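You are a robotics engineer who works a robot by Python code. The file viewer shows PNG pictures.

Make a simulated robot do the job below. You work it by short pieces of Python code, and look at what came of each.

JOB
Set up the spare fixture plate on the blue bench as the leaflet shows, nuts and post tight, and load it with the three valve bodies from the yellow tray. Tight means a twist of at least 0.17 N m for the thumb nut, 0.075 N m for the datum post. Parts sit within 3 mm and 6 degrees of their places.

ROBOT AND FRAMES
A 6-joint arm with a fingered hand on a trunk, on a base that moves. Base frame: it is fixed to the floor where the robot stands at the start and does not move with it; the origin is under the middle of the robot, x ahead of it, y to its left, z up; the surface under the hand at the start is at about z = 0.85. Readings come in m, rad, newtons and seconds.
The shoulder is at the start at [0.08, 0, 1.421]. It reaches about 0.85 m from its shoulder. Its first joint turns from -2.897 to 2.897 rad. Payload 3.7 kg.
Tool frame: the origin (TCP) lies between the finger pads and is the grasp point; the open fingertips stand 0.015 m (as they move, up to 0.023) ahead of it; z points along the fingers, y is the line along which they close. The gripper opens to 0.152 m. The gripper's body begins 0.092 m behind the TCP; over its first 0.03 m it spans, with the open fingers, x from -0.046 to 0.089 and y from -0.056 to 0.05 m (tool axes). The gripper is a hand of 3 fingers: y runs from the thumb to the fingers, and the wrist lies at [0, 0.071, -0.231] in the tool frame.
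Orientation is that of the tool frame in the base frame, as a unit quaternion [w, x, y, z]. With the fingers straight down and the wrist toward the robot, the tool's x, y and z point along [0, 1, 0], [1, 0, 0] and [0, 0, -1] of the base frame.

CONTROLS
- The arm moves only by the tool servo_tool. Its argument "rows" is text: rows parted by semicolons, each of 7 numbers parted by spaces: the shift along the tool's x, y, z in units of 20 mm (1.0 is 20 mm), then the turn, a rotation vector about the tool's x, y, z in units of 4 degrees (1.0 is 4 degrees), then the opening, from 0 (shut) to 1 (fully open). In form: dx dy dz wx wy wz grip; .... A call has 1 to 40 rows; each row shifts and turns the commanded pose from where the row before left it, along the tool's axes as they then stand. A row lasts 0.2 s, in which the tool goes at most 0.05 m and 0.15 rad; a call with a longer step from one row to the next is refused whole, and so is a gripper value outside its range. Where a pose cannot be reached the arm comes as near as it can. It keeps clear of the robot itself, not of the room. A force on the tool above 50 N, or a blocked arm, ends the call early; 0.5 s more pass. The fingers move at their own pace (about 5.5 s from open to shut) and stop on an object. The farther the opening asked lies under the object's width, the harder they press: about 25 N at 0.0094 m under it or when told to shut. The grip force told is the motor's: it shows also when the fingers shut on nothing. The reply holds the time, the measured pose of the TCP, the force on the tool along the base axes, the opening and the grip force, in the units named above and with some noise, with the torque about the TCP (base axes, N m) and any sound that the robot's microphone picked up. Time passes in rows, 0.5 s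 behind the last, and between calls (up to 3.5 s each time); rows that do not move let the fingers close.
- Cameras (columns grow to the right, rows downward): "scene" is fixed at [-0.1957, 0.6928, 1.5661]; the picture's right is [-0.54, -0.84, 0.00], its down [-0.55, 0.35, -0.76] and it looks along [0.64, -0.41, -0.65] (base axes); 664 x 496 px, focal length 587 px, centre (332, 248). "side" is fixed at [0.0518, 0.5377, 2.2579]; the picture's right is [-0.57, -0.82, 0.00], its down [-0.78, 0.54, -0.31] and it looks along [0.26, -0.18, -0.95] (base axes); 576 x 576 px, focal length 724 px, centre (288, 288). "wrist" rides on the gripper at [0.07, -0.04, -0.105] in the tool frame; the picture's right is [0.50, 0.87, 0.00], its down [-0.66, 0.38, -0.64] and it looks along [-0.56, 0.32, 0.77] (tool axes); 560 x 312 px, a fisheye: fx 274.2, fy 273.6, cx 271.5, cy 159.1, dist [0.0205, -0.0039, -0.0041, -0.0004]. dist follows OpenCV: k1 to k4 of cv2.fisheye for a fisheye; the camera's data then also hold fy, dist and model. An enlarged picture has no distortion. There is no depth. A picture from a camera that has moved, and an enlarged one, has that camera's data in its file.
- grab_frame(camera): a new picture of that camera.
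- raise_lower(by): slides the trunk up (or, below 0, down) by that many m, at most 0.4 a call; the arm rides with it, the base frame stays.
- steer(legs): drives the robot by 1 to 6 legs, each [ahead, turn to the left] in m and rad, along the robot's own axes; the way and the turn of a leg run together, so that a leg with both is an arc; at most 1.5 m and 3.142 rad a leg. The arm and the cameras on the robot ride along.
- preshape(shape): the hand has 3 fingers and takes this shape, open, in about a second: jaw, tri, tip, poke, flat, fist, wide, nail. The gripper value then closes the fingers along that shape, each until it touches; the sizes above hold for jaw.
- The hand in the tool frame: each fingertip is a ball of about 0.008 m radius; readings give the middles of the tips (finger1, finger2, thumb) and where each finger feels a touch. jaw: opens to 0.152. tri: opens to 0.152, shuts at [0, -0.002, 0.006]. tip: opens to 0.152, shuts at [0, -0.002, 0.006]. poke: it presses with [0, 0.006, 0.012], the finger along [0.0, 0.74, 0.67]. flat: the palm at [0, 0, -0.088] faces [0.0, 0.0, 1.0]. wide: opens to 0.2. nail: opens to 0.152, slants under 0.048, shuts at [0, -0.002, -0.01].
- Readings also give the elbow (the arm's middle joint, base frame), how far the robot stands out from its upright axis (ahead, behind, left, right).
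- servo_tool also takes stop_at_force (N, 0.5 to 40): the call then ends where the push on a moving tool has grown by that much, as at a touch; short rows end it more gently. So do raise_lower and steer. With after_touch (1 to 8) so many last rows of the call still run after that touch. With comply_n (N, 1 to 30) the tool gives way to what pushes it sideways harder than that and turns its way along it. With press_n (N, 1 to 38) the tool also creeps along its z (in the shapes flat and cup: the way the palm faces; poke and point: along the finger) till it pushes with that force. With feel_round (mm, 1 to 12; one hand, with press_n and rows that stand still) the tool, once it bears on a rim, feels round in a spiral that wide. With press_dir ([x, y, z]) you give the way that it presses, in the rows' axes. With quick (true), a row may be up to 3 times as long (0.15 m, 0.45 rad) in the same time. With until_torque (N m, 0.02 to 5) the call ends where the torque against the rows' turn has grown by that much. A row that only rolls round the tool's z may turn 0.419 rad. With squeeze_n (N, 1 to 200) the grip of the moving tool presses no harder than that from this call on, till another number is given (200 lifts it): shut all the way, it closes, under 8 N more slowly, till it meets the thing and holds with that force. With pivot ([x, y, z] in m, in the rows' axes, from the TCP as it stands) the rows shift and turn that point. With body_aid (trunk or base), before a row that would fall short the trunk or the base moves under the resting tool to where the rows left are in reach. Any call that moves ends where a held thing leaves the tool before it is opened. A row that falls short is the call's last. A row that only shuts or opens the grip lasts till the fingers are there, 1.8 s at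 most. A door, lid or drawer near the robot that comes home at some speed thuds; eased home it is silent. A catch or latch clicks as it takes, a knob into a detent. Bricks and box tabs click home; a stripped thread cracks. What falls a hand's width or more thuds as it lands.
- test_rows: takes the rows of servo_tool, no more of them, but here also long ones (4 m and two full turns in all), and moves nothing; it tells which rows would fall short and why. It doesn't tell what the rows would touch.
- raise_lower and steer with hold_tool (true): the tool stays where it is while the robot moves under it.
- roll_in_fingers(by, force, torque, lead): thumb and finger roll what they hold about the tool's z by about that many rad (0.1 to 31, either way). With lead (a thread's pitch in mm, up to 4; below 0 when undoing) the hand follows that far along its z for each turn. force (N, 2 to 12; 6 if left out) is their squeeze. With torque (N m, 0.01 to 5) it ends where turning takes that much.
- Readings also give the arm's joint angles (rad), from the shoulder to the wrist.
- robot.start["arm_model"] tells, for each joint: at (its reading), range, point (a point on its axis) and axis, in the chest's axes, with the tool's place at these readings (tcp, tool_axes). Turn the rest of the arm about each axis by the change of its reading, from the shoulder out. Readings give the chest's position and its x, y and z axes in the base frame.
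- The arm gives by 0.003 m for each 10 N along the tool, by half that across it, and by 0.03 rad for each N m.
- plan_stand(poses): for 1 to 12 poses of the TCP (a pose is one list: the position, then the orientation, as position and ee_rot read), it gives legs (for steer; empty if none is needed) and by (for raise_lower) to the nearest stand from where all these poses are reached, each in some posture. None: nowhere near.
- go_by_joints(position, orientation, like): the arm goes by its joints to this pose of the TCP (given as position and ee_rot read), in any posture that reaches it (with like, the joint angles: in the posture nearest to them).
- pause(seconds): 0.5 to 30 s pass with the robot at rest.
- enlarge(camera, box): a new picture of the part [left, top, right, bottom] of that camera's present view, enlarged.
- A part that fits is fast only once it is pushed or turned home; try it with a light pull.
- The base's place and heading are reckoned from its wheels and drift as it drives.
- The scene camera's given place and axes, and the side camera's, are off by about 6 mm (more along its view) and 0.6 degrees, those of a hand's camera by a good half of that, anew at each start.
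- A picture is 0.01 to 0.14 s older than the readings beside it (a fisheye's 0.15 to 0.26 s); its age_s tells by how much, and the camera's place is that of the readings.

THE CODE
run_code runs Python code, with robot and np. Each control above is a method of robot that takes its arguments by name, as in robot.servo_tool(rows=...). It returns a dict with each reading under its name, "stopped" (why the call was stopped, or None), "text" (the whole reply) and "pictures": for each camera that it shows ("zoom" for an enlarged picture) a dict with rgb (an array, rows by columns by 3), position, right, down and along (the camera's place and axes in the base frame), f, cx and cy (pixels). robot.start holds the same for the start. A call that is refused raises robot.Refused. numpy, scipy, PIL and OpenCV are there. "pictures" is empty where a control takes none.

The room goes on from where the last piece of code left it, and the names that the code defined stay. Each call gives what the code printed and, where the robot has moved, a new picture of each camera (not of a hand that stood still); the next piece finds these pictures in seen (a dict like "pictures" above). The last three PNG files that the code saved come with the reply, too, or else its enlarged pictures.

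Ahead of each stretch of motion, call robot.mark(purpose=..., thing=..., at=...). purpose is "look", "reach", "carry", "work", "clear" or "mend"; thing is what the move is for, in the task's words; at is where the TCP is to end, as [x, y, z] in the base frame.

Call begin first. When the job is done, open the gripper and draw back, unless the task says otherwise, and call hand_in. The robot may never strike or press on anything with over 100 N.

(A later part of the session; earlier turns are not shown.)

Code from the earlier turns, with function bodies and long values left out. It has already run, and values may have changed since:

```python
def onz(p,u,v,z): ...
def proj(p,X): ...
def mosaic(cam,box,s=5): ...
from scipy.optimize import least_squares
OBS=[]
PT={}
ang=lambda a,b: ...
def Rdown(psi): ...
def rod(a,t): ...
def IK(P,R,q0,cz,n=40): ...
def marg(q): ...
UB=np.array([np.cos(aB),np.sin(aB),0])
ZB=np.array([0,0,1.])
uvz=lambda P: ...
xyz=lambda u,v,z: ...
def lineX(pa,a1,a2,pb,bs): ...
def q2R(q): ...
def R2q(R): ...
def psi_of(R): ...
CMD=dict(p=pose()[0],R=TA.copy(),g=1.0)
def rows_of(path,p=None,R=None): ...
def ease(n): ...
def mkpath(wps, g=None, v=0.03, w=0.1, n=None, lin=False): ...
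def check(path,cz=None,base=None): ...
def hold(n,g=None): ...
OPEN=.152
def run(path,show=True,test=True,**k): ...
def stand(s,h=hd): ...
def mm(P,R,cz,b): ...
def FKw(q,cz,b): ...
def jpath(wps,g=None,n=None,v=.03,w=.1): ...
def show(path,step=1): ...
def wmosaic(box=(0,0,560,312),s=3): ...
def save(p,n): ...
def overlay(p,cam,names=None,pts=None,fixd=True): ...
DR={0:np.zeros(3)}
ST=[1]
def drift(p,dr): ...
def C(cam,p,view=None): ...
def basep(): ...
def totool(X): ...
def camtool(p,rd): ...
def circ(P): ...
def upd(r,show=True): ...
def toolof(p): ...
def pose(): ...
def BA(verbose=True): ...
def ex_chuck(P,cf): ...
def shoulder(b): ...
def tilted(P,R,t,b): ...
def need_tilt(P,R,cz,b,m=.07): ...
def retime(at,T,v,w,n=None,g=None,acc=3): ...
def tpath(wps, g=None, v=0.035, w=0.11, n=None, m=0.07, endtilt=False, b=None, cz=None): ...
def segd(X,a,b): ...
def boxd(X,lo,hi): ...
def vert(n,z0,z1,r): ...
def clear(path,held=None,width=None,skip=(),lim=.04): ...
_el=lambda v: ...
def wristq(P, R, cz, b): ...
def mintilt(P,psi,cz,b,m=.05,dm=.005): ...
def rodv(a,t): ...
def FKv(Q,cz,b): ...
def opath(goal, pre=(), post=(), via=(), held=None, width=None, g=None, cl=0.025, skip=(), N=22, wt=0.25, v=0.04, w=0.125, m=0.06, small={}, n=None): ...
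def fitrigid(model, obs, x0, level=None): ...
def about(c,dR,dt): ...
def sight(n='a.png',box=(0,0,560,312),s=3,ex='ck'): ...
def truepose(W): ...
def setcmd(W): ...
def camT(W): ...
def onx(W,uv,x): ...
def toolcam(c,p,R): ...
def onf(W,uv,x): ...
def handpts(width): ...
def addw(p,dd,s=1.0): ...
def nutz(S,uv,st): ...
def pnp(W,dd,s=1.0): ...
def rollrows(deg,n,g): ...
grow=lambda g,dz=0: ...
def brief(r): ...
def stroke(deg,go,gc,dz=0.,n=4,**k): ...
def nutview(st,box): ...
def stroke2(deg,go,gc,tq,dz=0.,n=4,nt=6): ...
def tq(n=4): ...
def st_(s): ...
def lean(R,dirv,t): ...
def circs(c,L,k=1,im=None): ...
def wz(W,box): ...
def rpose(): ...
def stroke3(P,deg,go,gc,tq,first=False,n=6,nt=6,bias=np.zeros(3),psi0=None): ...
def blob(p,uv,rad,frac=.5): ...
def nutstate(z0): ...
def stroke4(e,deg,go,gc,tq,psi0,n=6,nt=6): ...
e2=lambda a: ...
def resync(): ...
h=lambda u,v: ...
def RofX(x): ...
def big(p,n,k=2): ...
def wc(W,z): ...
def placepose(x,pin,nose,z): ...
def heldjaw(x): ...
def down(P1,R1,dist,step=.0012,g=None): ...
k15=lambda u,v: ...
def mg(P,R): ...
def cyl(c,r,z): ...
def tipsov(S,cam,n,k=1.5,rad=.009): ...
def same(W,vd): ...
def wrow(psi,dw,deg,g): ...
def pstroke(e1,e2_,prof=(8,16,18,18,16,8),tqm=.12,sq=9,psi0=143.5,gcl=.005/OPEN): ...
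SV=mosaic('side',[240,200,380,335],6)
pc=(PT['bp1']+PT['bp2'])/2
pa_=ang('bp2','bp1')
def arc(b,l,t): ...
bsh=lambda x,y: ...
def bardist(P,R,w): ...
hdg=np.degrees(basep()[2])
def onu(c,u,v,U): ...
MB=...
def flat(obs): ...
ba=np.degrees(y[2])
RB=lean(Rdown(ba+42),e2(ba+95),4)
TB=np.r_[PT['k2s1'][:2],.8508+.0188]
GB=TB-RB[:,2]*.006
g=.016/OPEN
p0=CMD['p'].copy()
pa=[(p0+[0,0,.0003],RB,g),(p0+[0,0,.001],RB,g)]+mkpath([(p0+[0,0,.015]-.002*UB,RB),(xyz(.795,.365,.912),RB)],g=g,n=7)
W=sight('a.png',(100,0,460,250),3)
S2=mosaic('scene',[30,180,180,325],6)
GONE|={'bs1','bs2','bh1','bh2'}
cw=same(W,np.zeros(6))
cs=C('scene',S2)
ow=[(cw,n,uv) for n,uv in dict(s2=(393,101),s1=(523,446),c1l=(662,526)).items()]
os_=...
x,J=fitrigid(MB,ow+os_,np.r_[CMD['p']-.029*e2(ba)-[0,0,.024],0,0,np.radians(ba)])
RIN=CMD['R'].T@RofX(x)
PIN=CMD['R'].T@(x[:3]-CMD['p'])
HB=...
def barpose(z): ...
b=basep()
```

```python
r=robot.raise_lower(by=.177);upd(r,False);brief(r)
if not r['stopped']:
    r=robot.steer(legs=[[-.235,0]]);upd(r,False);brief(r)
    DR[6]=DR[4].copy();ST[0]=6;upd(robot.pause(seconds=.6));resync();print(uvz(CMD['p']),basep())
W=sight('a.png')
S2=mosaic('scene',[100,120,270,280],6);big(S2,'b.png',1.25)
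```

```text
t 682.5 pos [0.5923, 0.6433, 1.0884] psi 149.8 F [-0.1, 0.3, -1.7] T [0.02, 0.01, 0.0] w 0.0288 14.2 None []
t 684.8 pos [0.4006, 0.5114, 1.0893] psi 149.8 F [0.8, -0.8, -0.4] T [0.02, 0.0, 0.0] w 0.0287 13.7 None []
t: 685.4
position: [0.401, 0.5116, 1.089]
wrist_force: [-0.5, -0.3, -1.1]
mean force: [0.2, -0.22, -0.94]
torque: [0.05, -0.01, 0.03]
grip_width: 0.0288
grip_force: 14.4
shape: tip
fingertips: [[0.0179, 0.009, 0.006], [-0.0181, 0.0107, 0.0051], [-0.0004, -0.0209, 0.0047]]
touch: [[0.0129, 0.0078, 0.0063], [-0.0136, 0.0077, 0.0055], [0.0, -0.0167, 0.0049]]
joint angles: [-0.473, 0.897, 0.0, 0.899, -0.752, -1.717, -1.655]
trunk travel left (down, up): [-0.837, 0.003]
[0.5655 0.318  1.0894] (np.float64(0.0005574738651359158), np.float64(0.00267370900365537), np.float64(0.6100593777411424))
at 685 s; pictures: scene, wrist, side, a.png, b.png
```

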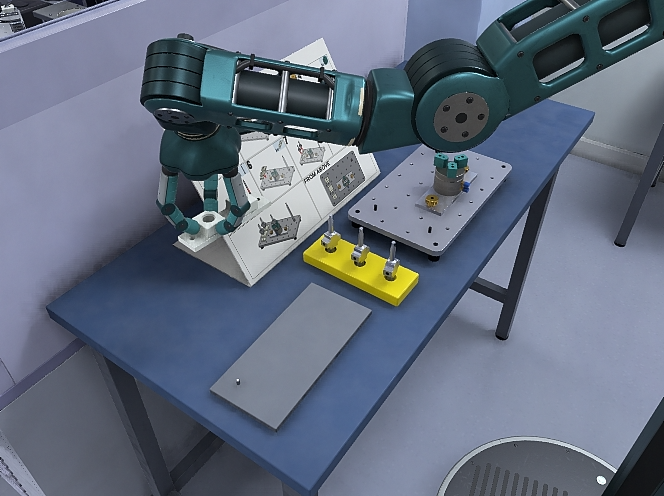

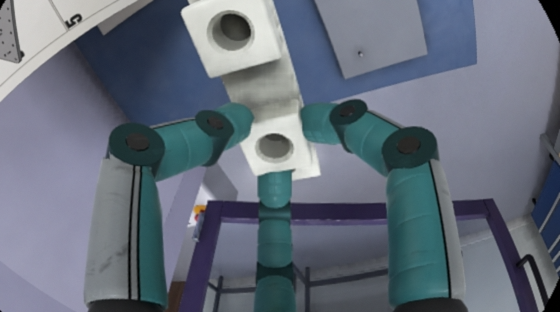

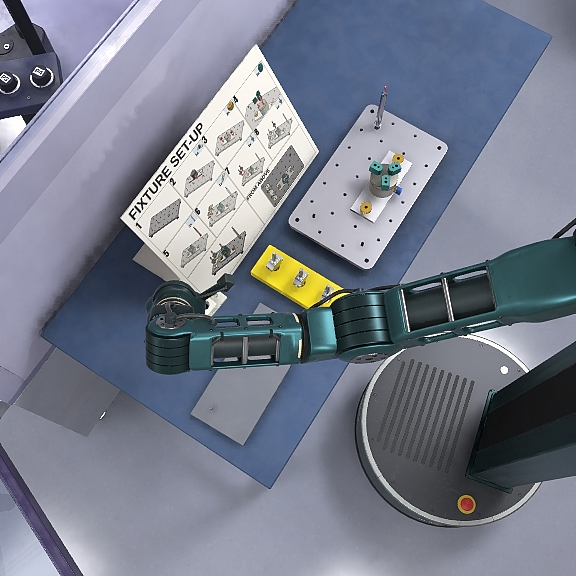

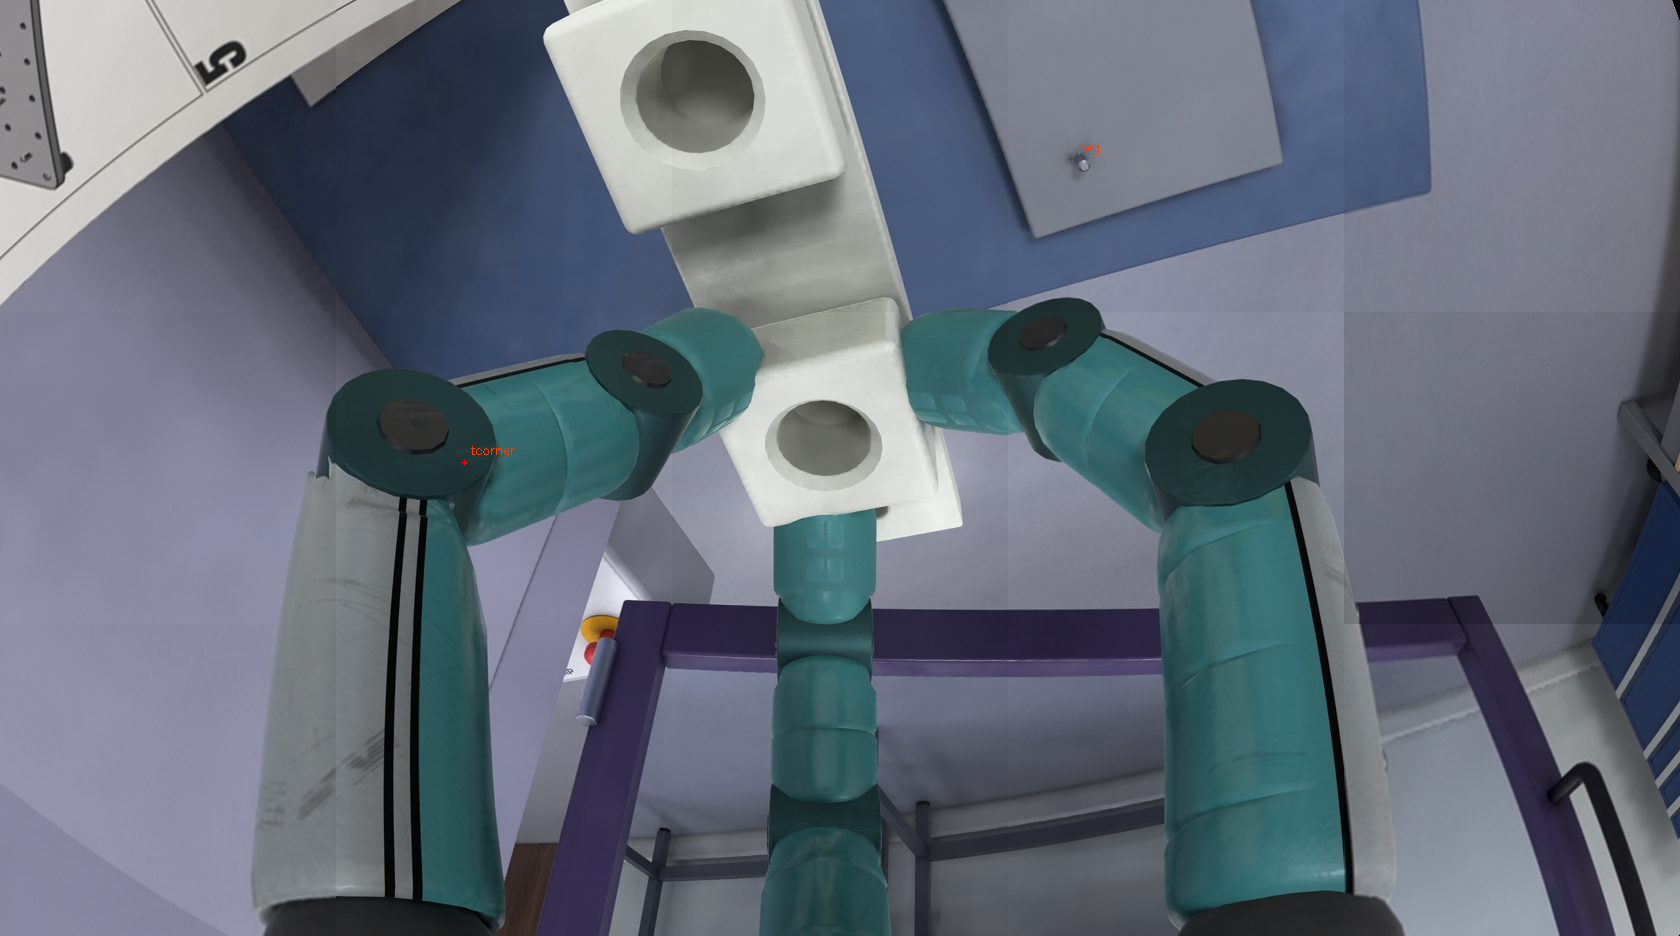

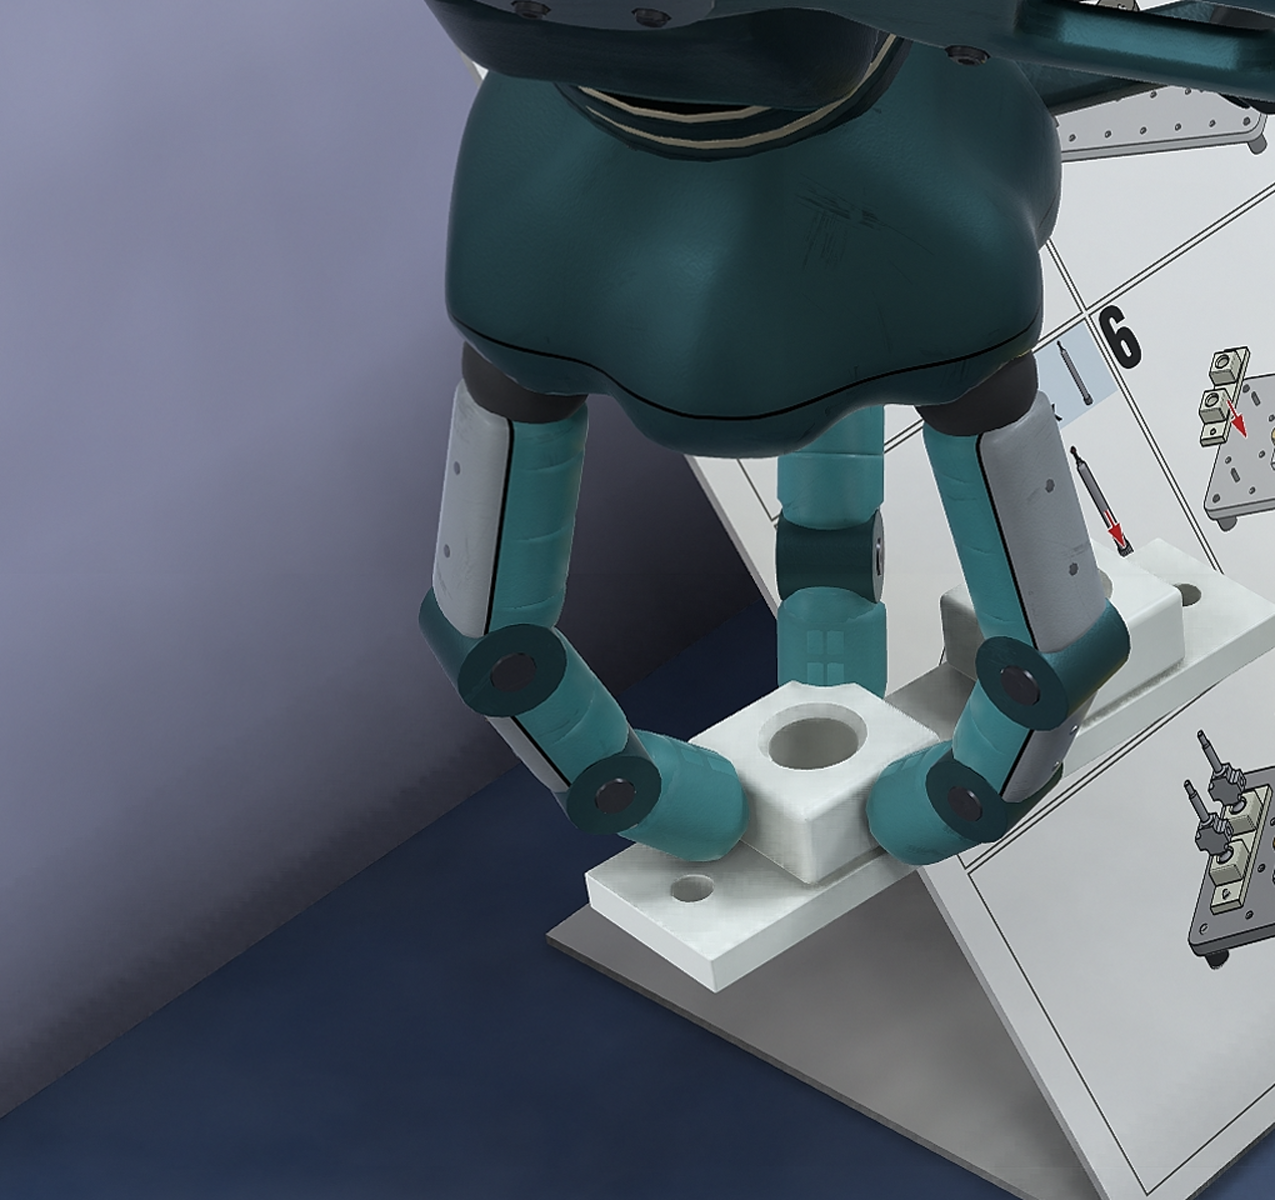

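```python
cs=C('scene',S2);cw=C('wrist',W)
print('peg',(PT['peg']-onz(cw,1084,165,.87))*1000)
P,R=pose()
so=least_squares(lambda t:np.concatenate([proj(cs,P+t+R@(PIN+RIN@MB[n]))-np.array(uv)/1.25 for n,uv in dict(h1=(692,888),s1=(813,733),c1r=(585,874),c1l=(712,958),c2r=(1157,539)).items()]+[[t[2]/.0003]]),np.zeros(3),x_scale=.001);print(so.x*1000,so.fun.round(1))
dd=(PT['peg']-onz(cw,1084,165,.87))[:2]*.5+so.x[:2]*.5
DR[6]=DR[6]+np.r_[dd,0];resync();GONE.add('tcorner')
PH,RH=barpose(.8945+.009)
pa=opath((PH,RH),via=[(xyz(.53,.08,1.01),Rdown(120)),(xyz(.52,-.04,.965),Rdown(85))],held=HB,m=.06,small={'bp1':.012,'bp2':.012,'st1':.018,'chuck':.02},wt=.3,v=.035)
show(pa);clear(pa,HB);print(robot.test_rows(rows=rows_of(pa+[(*barpose(.881),CMD['g'])]))['text'])
```

```text
peg [ 5.5579 -2.0134  0.    ]
[ 3.6146 -3.8232 -0.0463] [ 1.  -0.7  1.   4.1 -1.1 -2.5 -0.1  1.4 -0.7 -2.6 -0.2]
[0.568 0.307 1.087] psi 149 tilt 4 0.29
[0.566 0.29  1.082] psi 147 tilt 2 0.26
[0.564 0.262 1.072] psi 144 tilt 0 0.22
[0.561 0.229 1.062] psi 140 tilt 0 0.19
[0.558 0.196 1.051] psi 136 tilt 0 0.16
[0.555 0.164 1.041] psi 131 tilt 0 0.13
[0.552 0.131 1.032] psi 125 tilt 0 0.11
[0.55  0.098 1.022] psi 118 tilt 0 0.09
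[0.548 0.067 1.012] psi 111 tilt 0 0.08
[0.546 0.039 1.001] psi 104 tilt 0 0.07
[0.543 0.014 0.987] psi 97 tilt 0 0.06
[ 0.538 -0.006  0.972] psi 90 tilt 0 0.06
[ 0.531 -0.024  0.956] psi 83 tilt 0 0.07
[ 0.523 -0.04   0.942] psi 76 tilt 0 0.07
[ 0.515 -0.053  0.933] psi 70 tilt 1 0.06
[ 0.509 -0.06   0.928] psi 66 tilt 2 0.05
[ 0.507 -0.062  0.927] psi 65 tilt 2 0.04
clearance {'valves': (0.023, 10, 50), 'bp1': (0.008, 16, 49), 'bp2': (0.008, 16, 42), 'table': (0.015, 16, 51), 'st1': (0.038, 16, 43), 'chuck': (0.039, 16, 43)}
every row is in reach
fingertips at the last pose, as now bent (base frame): [[0.476, 0.157, 0.897], [0.509, 0.143, 0.899], [0.479, 0.121, 0.9]]
at 685 s; pictures: scene, wrist, side
```

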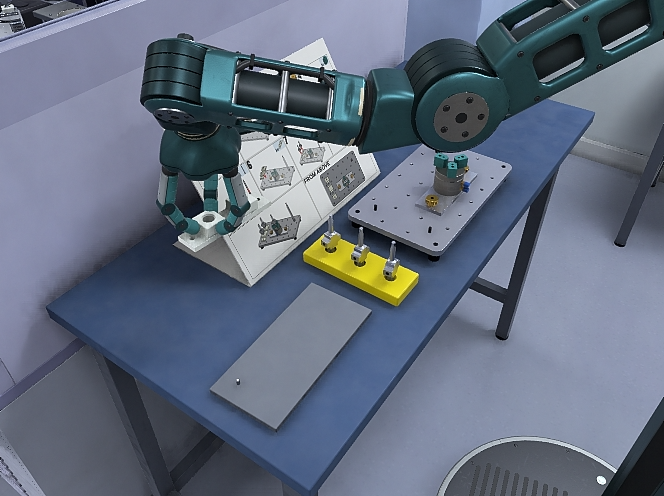

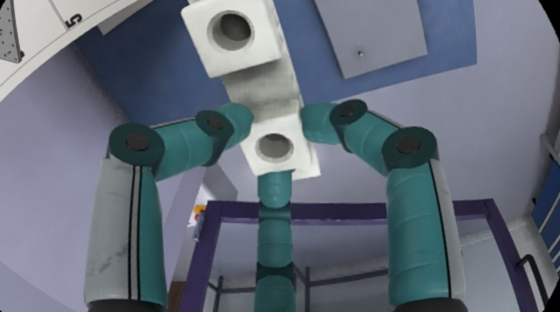

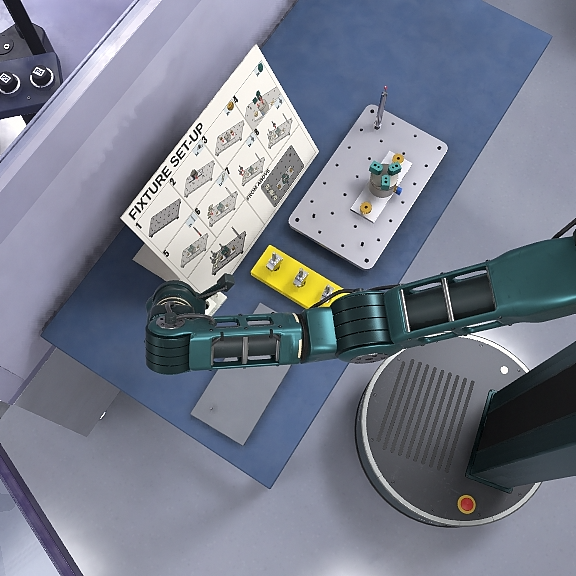

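```python
r=run(pa+pa[-1:]*2)
W=sight('a.png')
S1=mosaic('scene',[335,150,465,270],6);big(S1,'b.png',1.5)
S3=mosaic('side',[280,170,390,280],6);big(S3,'c.png',1.5)
```

```text
t: 689.7
position: [0.4874, 0.1407, 0.9268]
wrist_force: [0.5, -0.3, -0.7]
mean force: [0.16, -0.36, -0.92]
torque: [0.0, -0.03, -0.02]
grip_width: 0.0288
grip_force: 13.9
shape: tip
fingertips: [[0.0179, 0.009, 0.006], [-0.0186, 0.0111, 0.0063], [-0.0004, -0.0209, 0.0047]]
touch: [[0.0138, 0.0084, 0.0056], [-0.014, 0.0078, 0.0063], [0.0004, -0.016, 0.0054]]
joint angles: [0.262, 0.604, 0.0, 0.86, -0.555, -1.967, -0.867]
joints allow a turn about the tool's z of: [0.175, -2.094]
trunk travel left (down, up): [-0.837, 0.003]
pose err mm [ 1.07 -0.47 -0.98] deg [-0.14  0.2  -0.07]
at 690 s; pictures: scene, wrist, side, a.png, b.png, c.png
```

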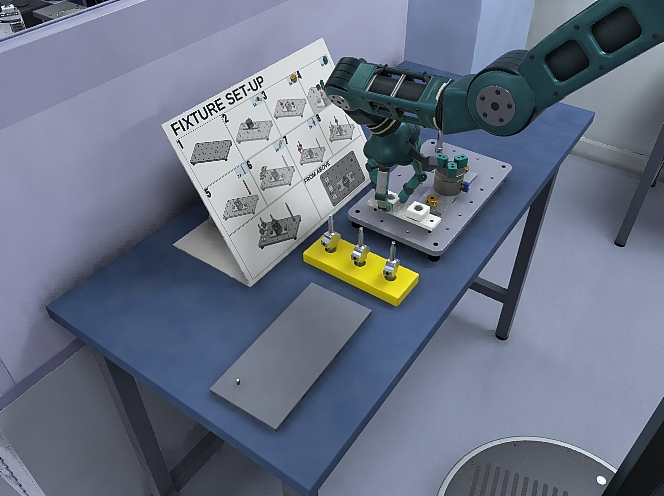

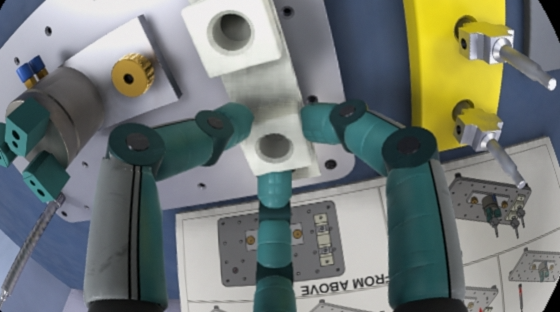

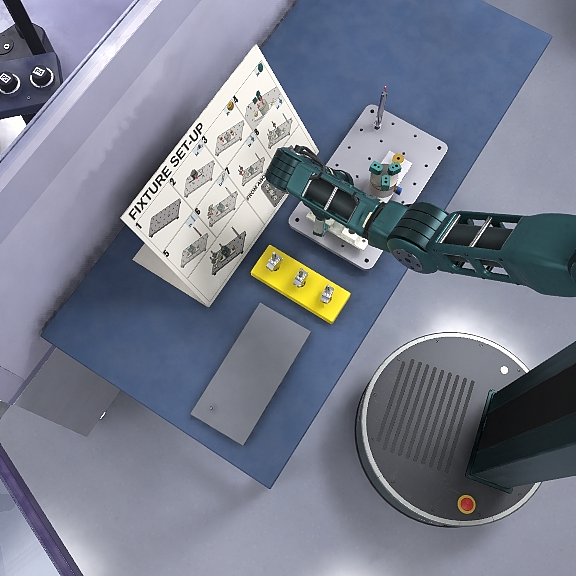

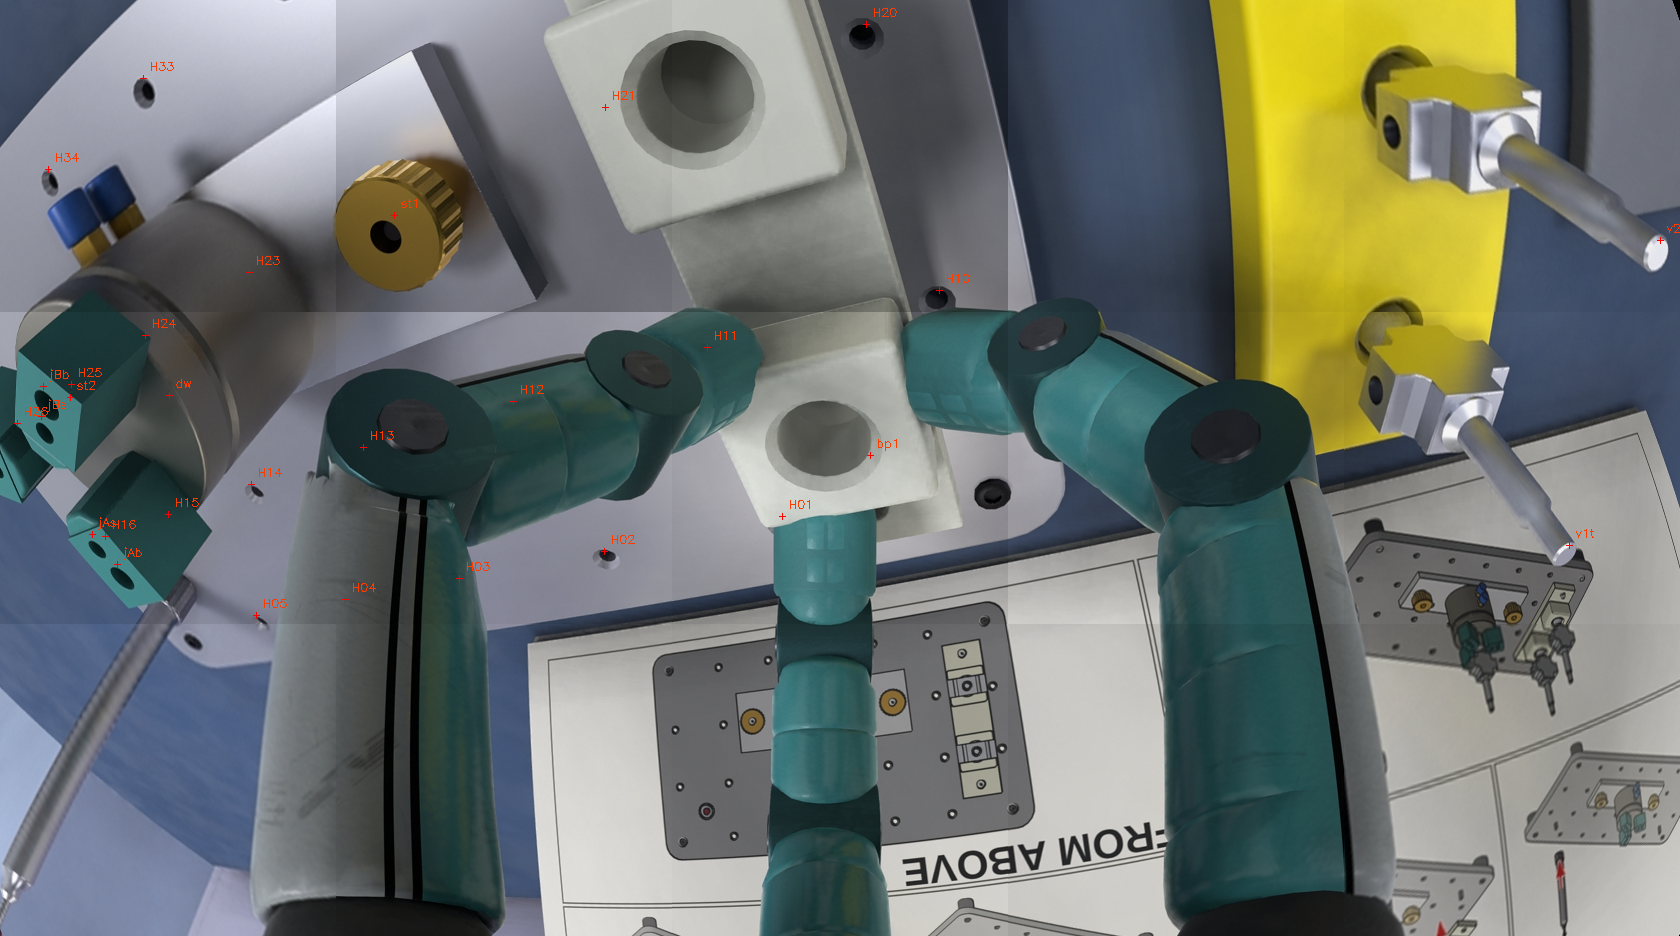

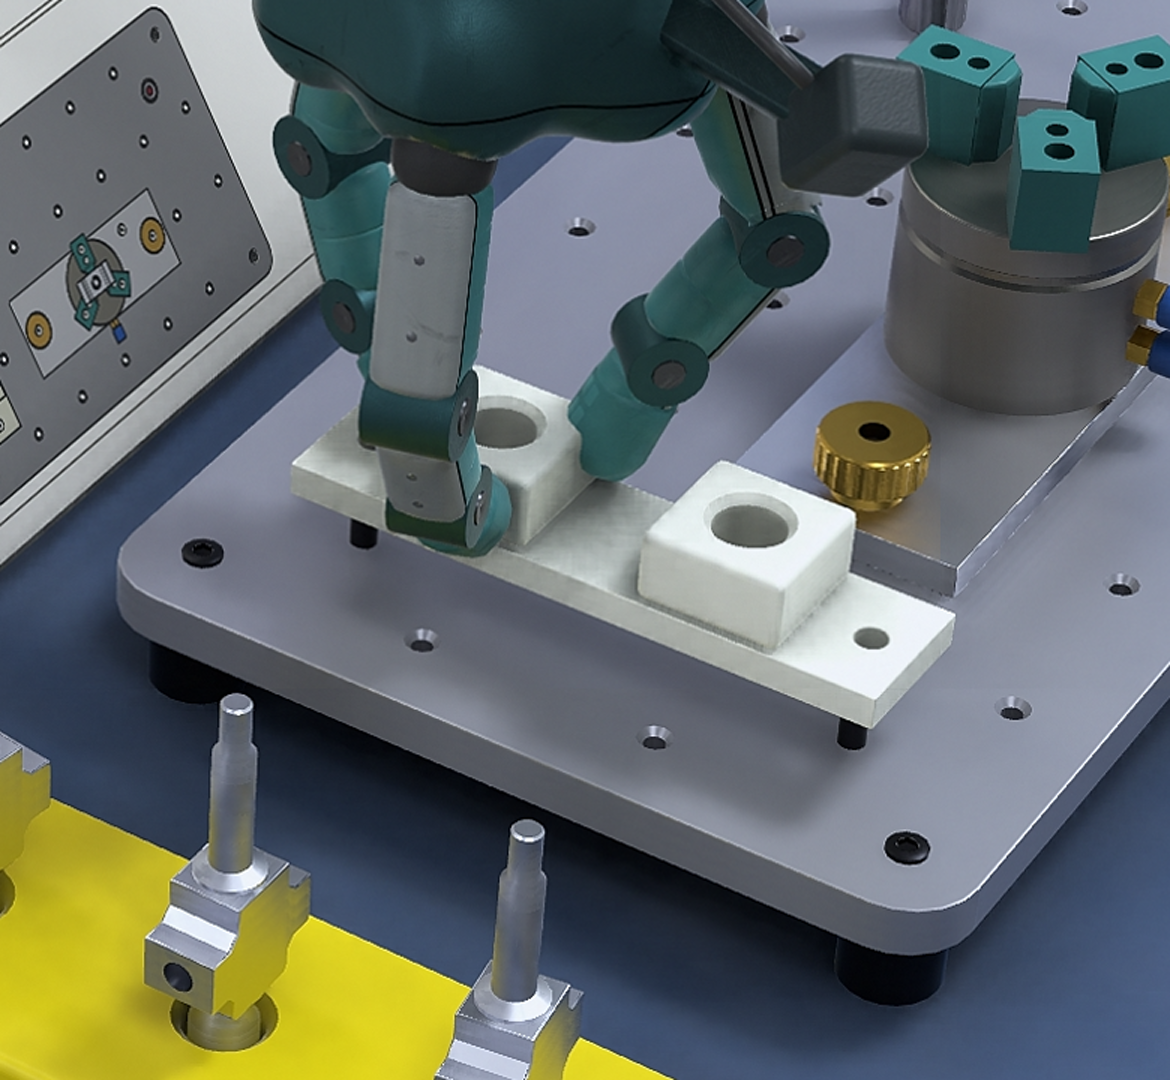

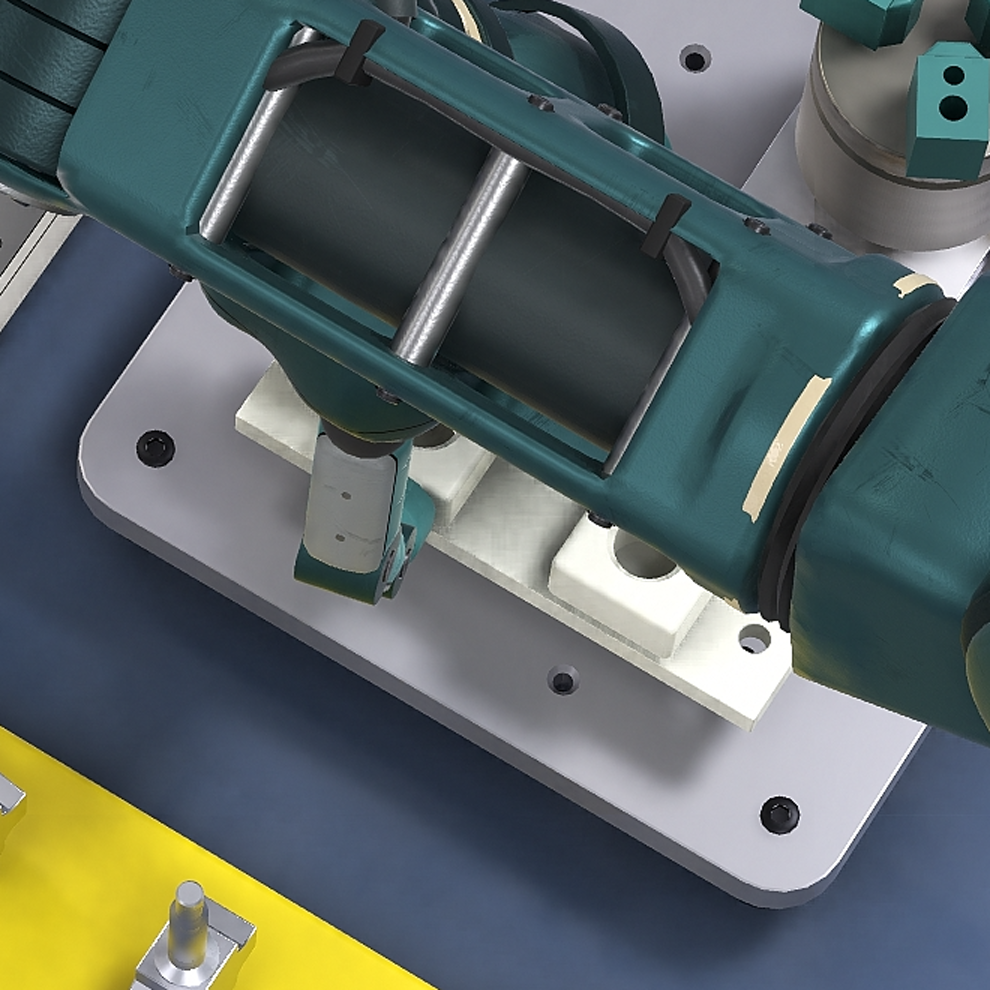

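```python
ob={'H33':(144,93),'H34':(49,183),'H20':(864,37),'H10':(936,301),'H02':(605,559),'H14':(254,492),'jBb':(46,404),'jBs':(45,432),'jAb':(122,579),'jAs':(97,549),'v2t':(1656,254),'v1t':(1563,554)}
Pr=pose()[0];cw=pnp(W,ob,3);DR[6]=DR[6]+np.r_[(CMD['p']-Pr)[:2],0];del OBS[-len(ob):];cw=pnp(W,ob,3)
WV=W;cwV=cw;zv1=wz(W,[440,90,550,200]);zv2=wz(W,[445,0,555,110])
cs=C('scene',S1);cd=C('side',S3)
ow=[(cw,n,uv) for n,uv in dict(s2=(693,102),s1=(823,447),c1l=(962,525)).items()]
os_=[(cs,n,k15(*uv)) for n,uv in dict(h2=(871,638),s2=(750,520),c1l=(290,463),c1l0=(292,495),c2r=(955,612),c2l=(876,699),c2l0=(872,730)).items()]
od=[(cd,n,k15(*uv)) for n,uv in dict(h2=(754,639),c1l=(234,416),c2l=(752,720)).items()]
x,J=fitrigid(MB,ow+os_+od,np.r_[pc+[0,0,.009],0,0,np.radians(pa_)]);print((J['h10']-PT['bp1'])*1000,(J['h20']-PT['bp2'])*1000,CMD['R'].T@(J['s1']-CMD['p']))
cv=C('side',SV)
print([((onz(cv,*k15(*uv),z_)-PT[n])*1000).round(2) for n,uv,z_ in[('bp1',(665,132),.8945),('bp1',(663.5,153),.8826),('bp2',(1103,387),.8945),('bp2',(1099,407),.8826)]])
print([((onz(cs,*k15(*uv),z_)-PT[n])*1000).round(2) for n,uv,z_ in[('bp1',(363.5,539),.8826),('bp2',(852,739),.8826),('H10',(421.5,640),.8826),('H20',(654,738),.8826)]])
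big(zv1,'a.png');big(zv2,'b.png')
```

```text
pnp max res 2.2 vd [ 0.0003 -0.0021 -0.0012  0.0003 -0.0004  0.0036] tool [0.4915 0.1346 0.9254] psi 64.82 z [-0.0037 -0.0428 -0.9991]
pnp max res 1.9 vd [ 0.0001 -0.0005  0.0003 -0.001  -0.0006  0.0035] tool [0.4914 0.1346 0.9254] psi 64.81 z [-0.0024 -0.0429 -0.9991]
fit res [ 0.2 -1.1  0.2 -2.5  0.   1.  -0.2 -1.1 -0.4  0.8  0.3  0.2 -1.8 -0.2
  0.6 -0.3 -0.9 -0.9 -1.1 -0.2 -0.1 -1.6  0.4 -1.5  0.6 -0.7] tilt [0.4  0.89] yaw 21.94
[-1.8989 -0.2858  7.1208] [-2.3754  0.3966  8.1731] [-0.0008  0.0005 -0.0003]
[array([-0.46,  0.22,  0.24]), array([ -0.43,   0.13, -11.66]), array([-0.45,  0.02, -0.08]), array([ -0.68,  -0.12, -11.98])]
[array([ -0.02,  -0.06, -11.66]), array([ -0.23,  -0.42, -11.98]), array([0.05, 0.2 , 0.05]), array([-0.2 ,  0.33, -0.02])]
at 690 s; pictures: a.png, b.png
```

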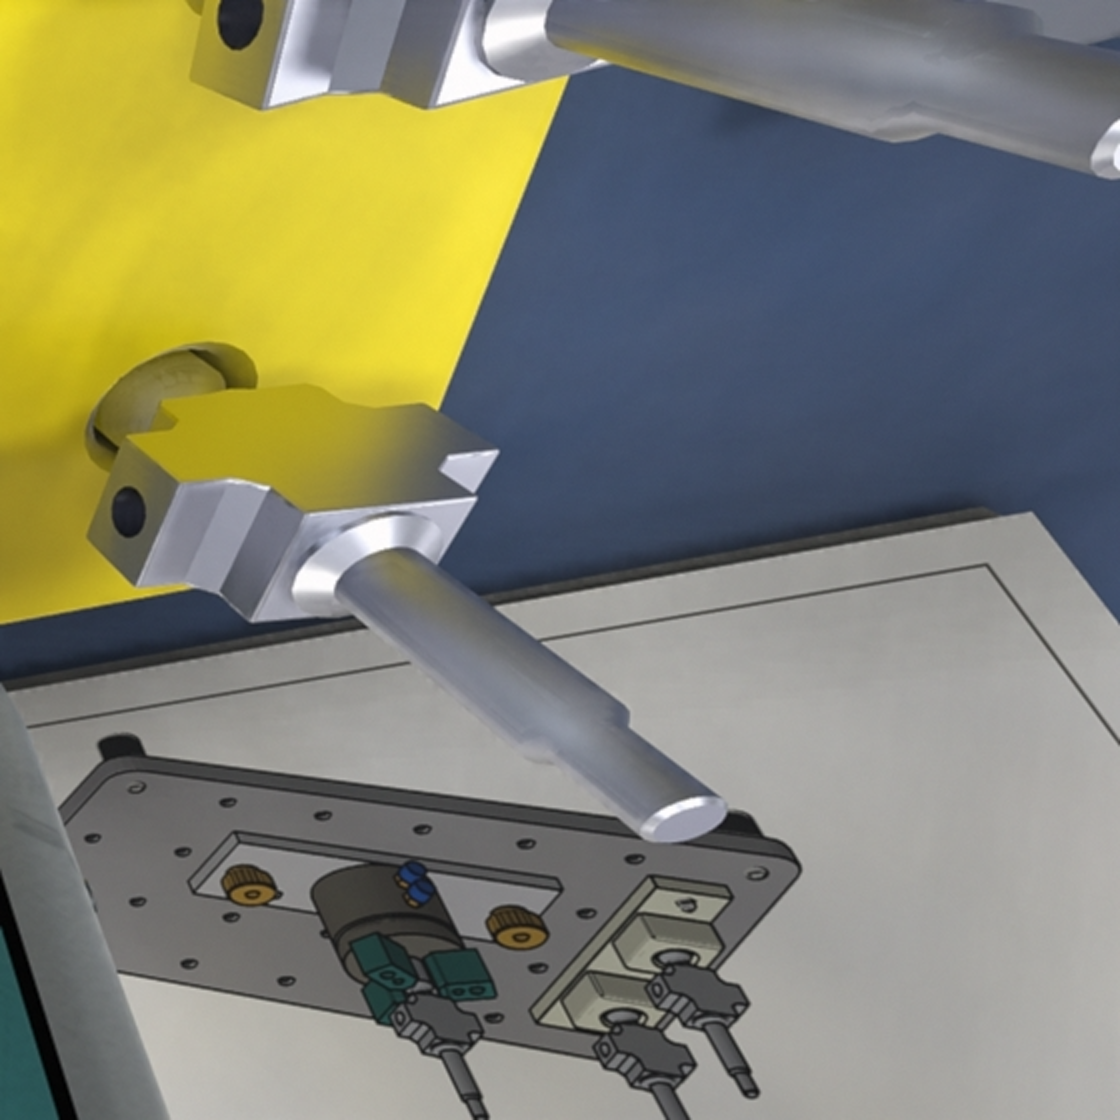

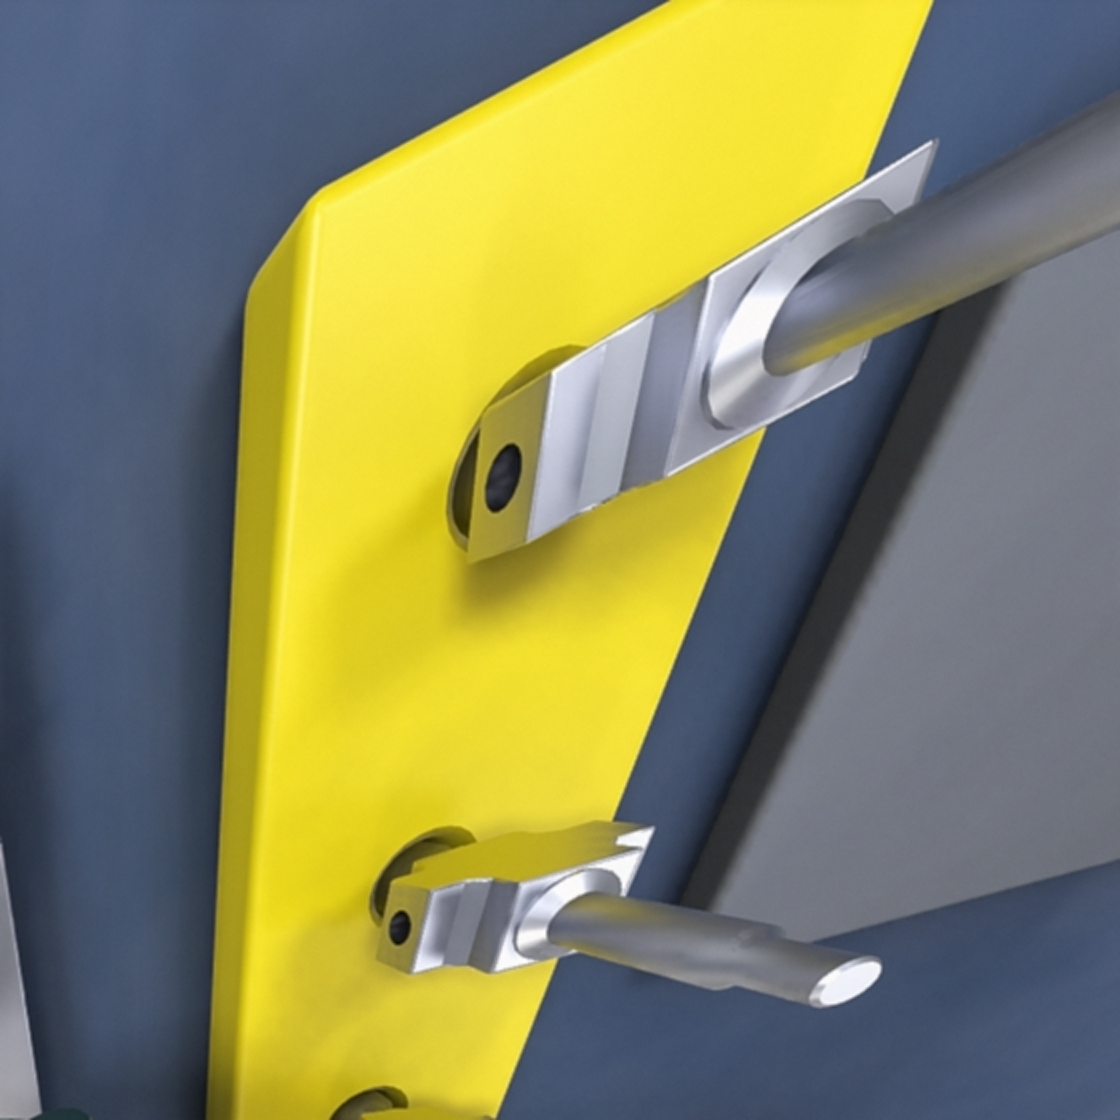

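```python
PT['bp1']=PT['bp1']+[-.0003,.0001,.0002];PT['bp2']=PT['bp2']+[-.00045,-.0001,-.0001];pc=(PT['bp1']+PT['bp2'])/2;pa_=ang('bp2','bp1')
P1,R1=placepose(x,pc,pa_,.8945+.002)
pa=mkpath([(P1,R1)],n=3);r=run(pa+pa[-1:]*2)
S1=mosaic('scene',[335,150,465,270],6);big(S1,'b.png',1.5)
S3=mosaic('side',[280,170,390,280],6);big(S3,'c.png',1.5)
W=sight('a.png')
```

```text
t: 691.2
position: [0.4886, 0.1424, 0.9197]
wrist_force: [-0.8, 0.0, -0.8]
mean force: [0.48, 0.09, -1.36]
torque: [0.04, -0.03, 0.04]
grip_width: 0.0288
grip_force: 13.9
shape: tip
fingertips: [[0.0179, 0.009, 0.006], [-0.0186, 0.0111, 0.0063], [-0.0004, -0.0209, 0.0047]]
touch: [[0.0129, 0.0077, 0.006], [-0.0139, 0.0083, 0.006], [0.0, -0.0152, 0.0054]]
joint angles: [0.258, 0.597, 0.0, 0.857, -0.557, -1.941, -0.853]
joints allow a turn about the tool's z of: [0.873, -2.094]
trunk travel left (down, up): [-0.837, 0.003]
pose err mm [-1.05  0.61 -0.42] deg [ 0.29 -0.04  0.24]
at 691 s; pictures: scene, wrist, side, b.png, c.png, a.png
```

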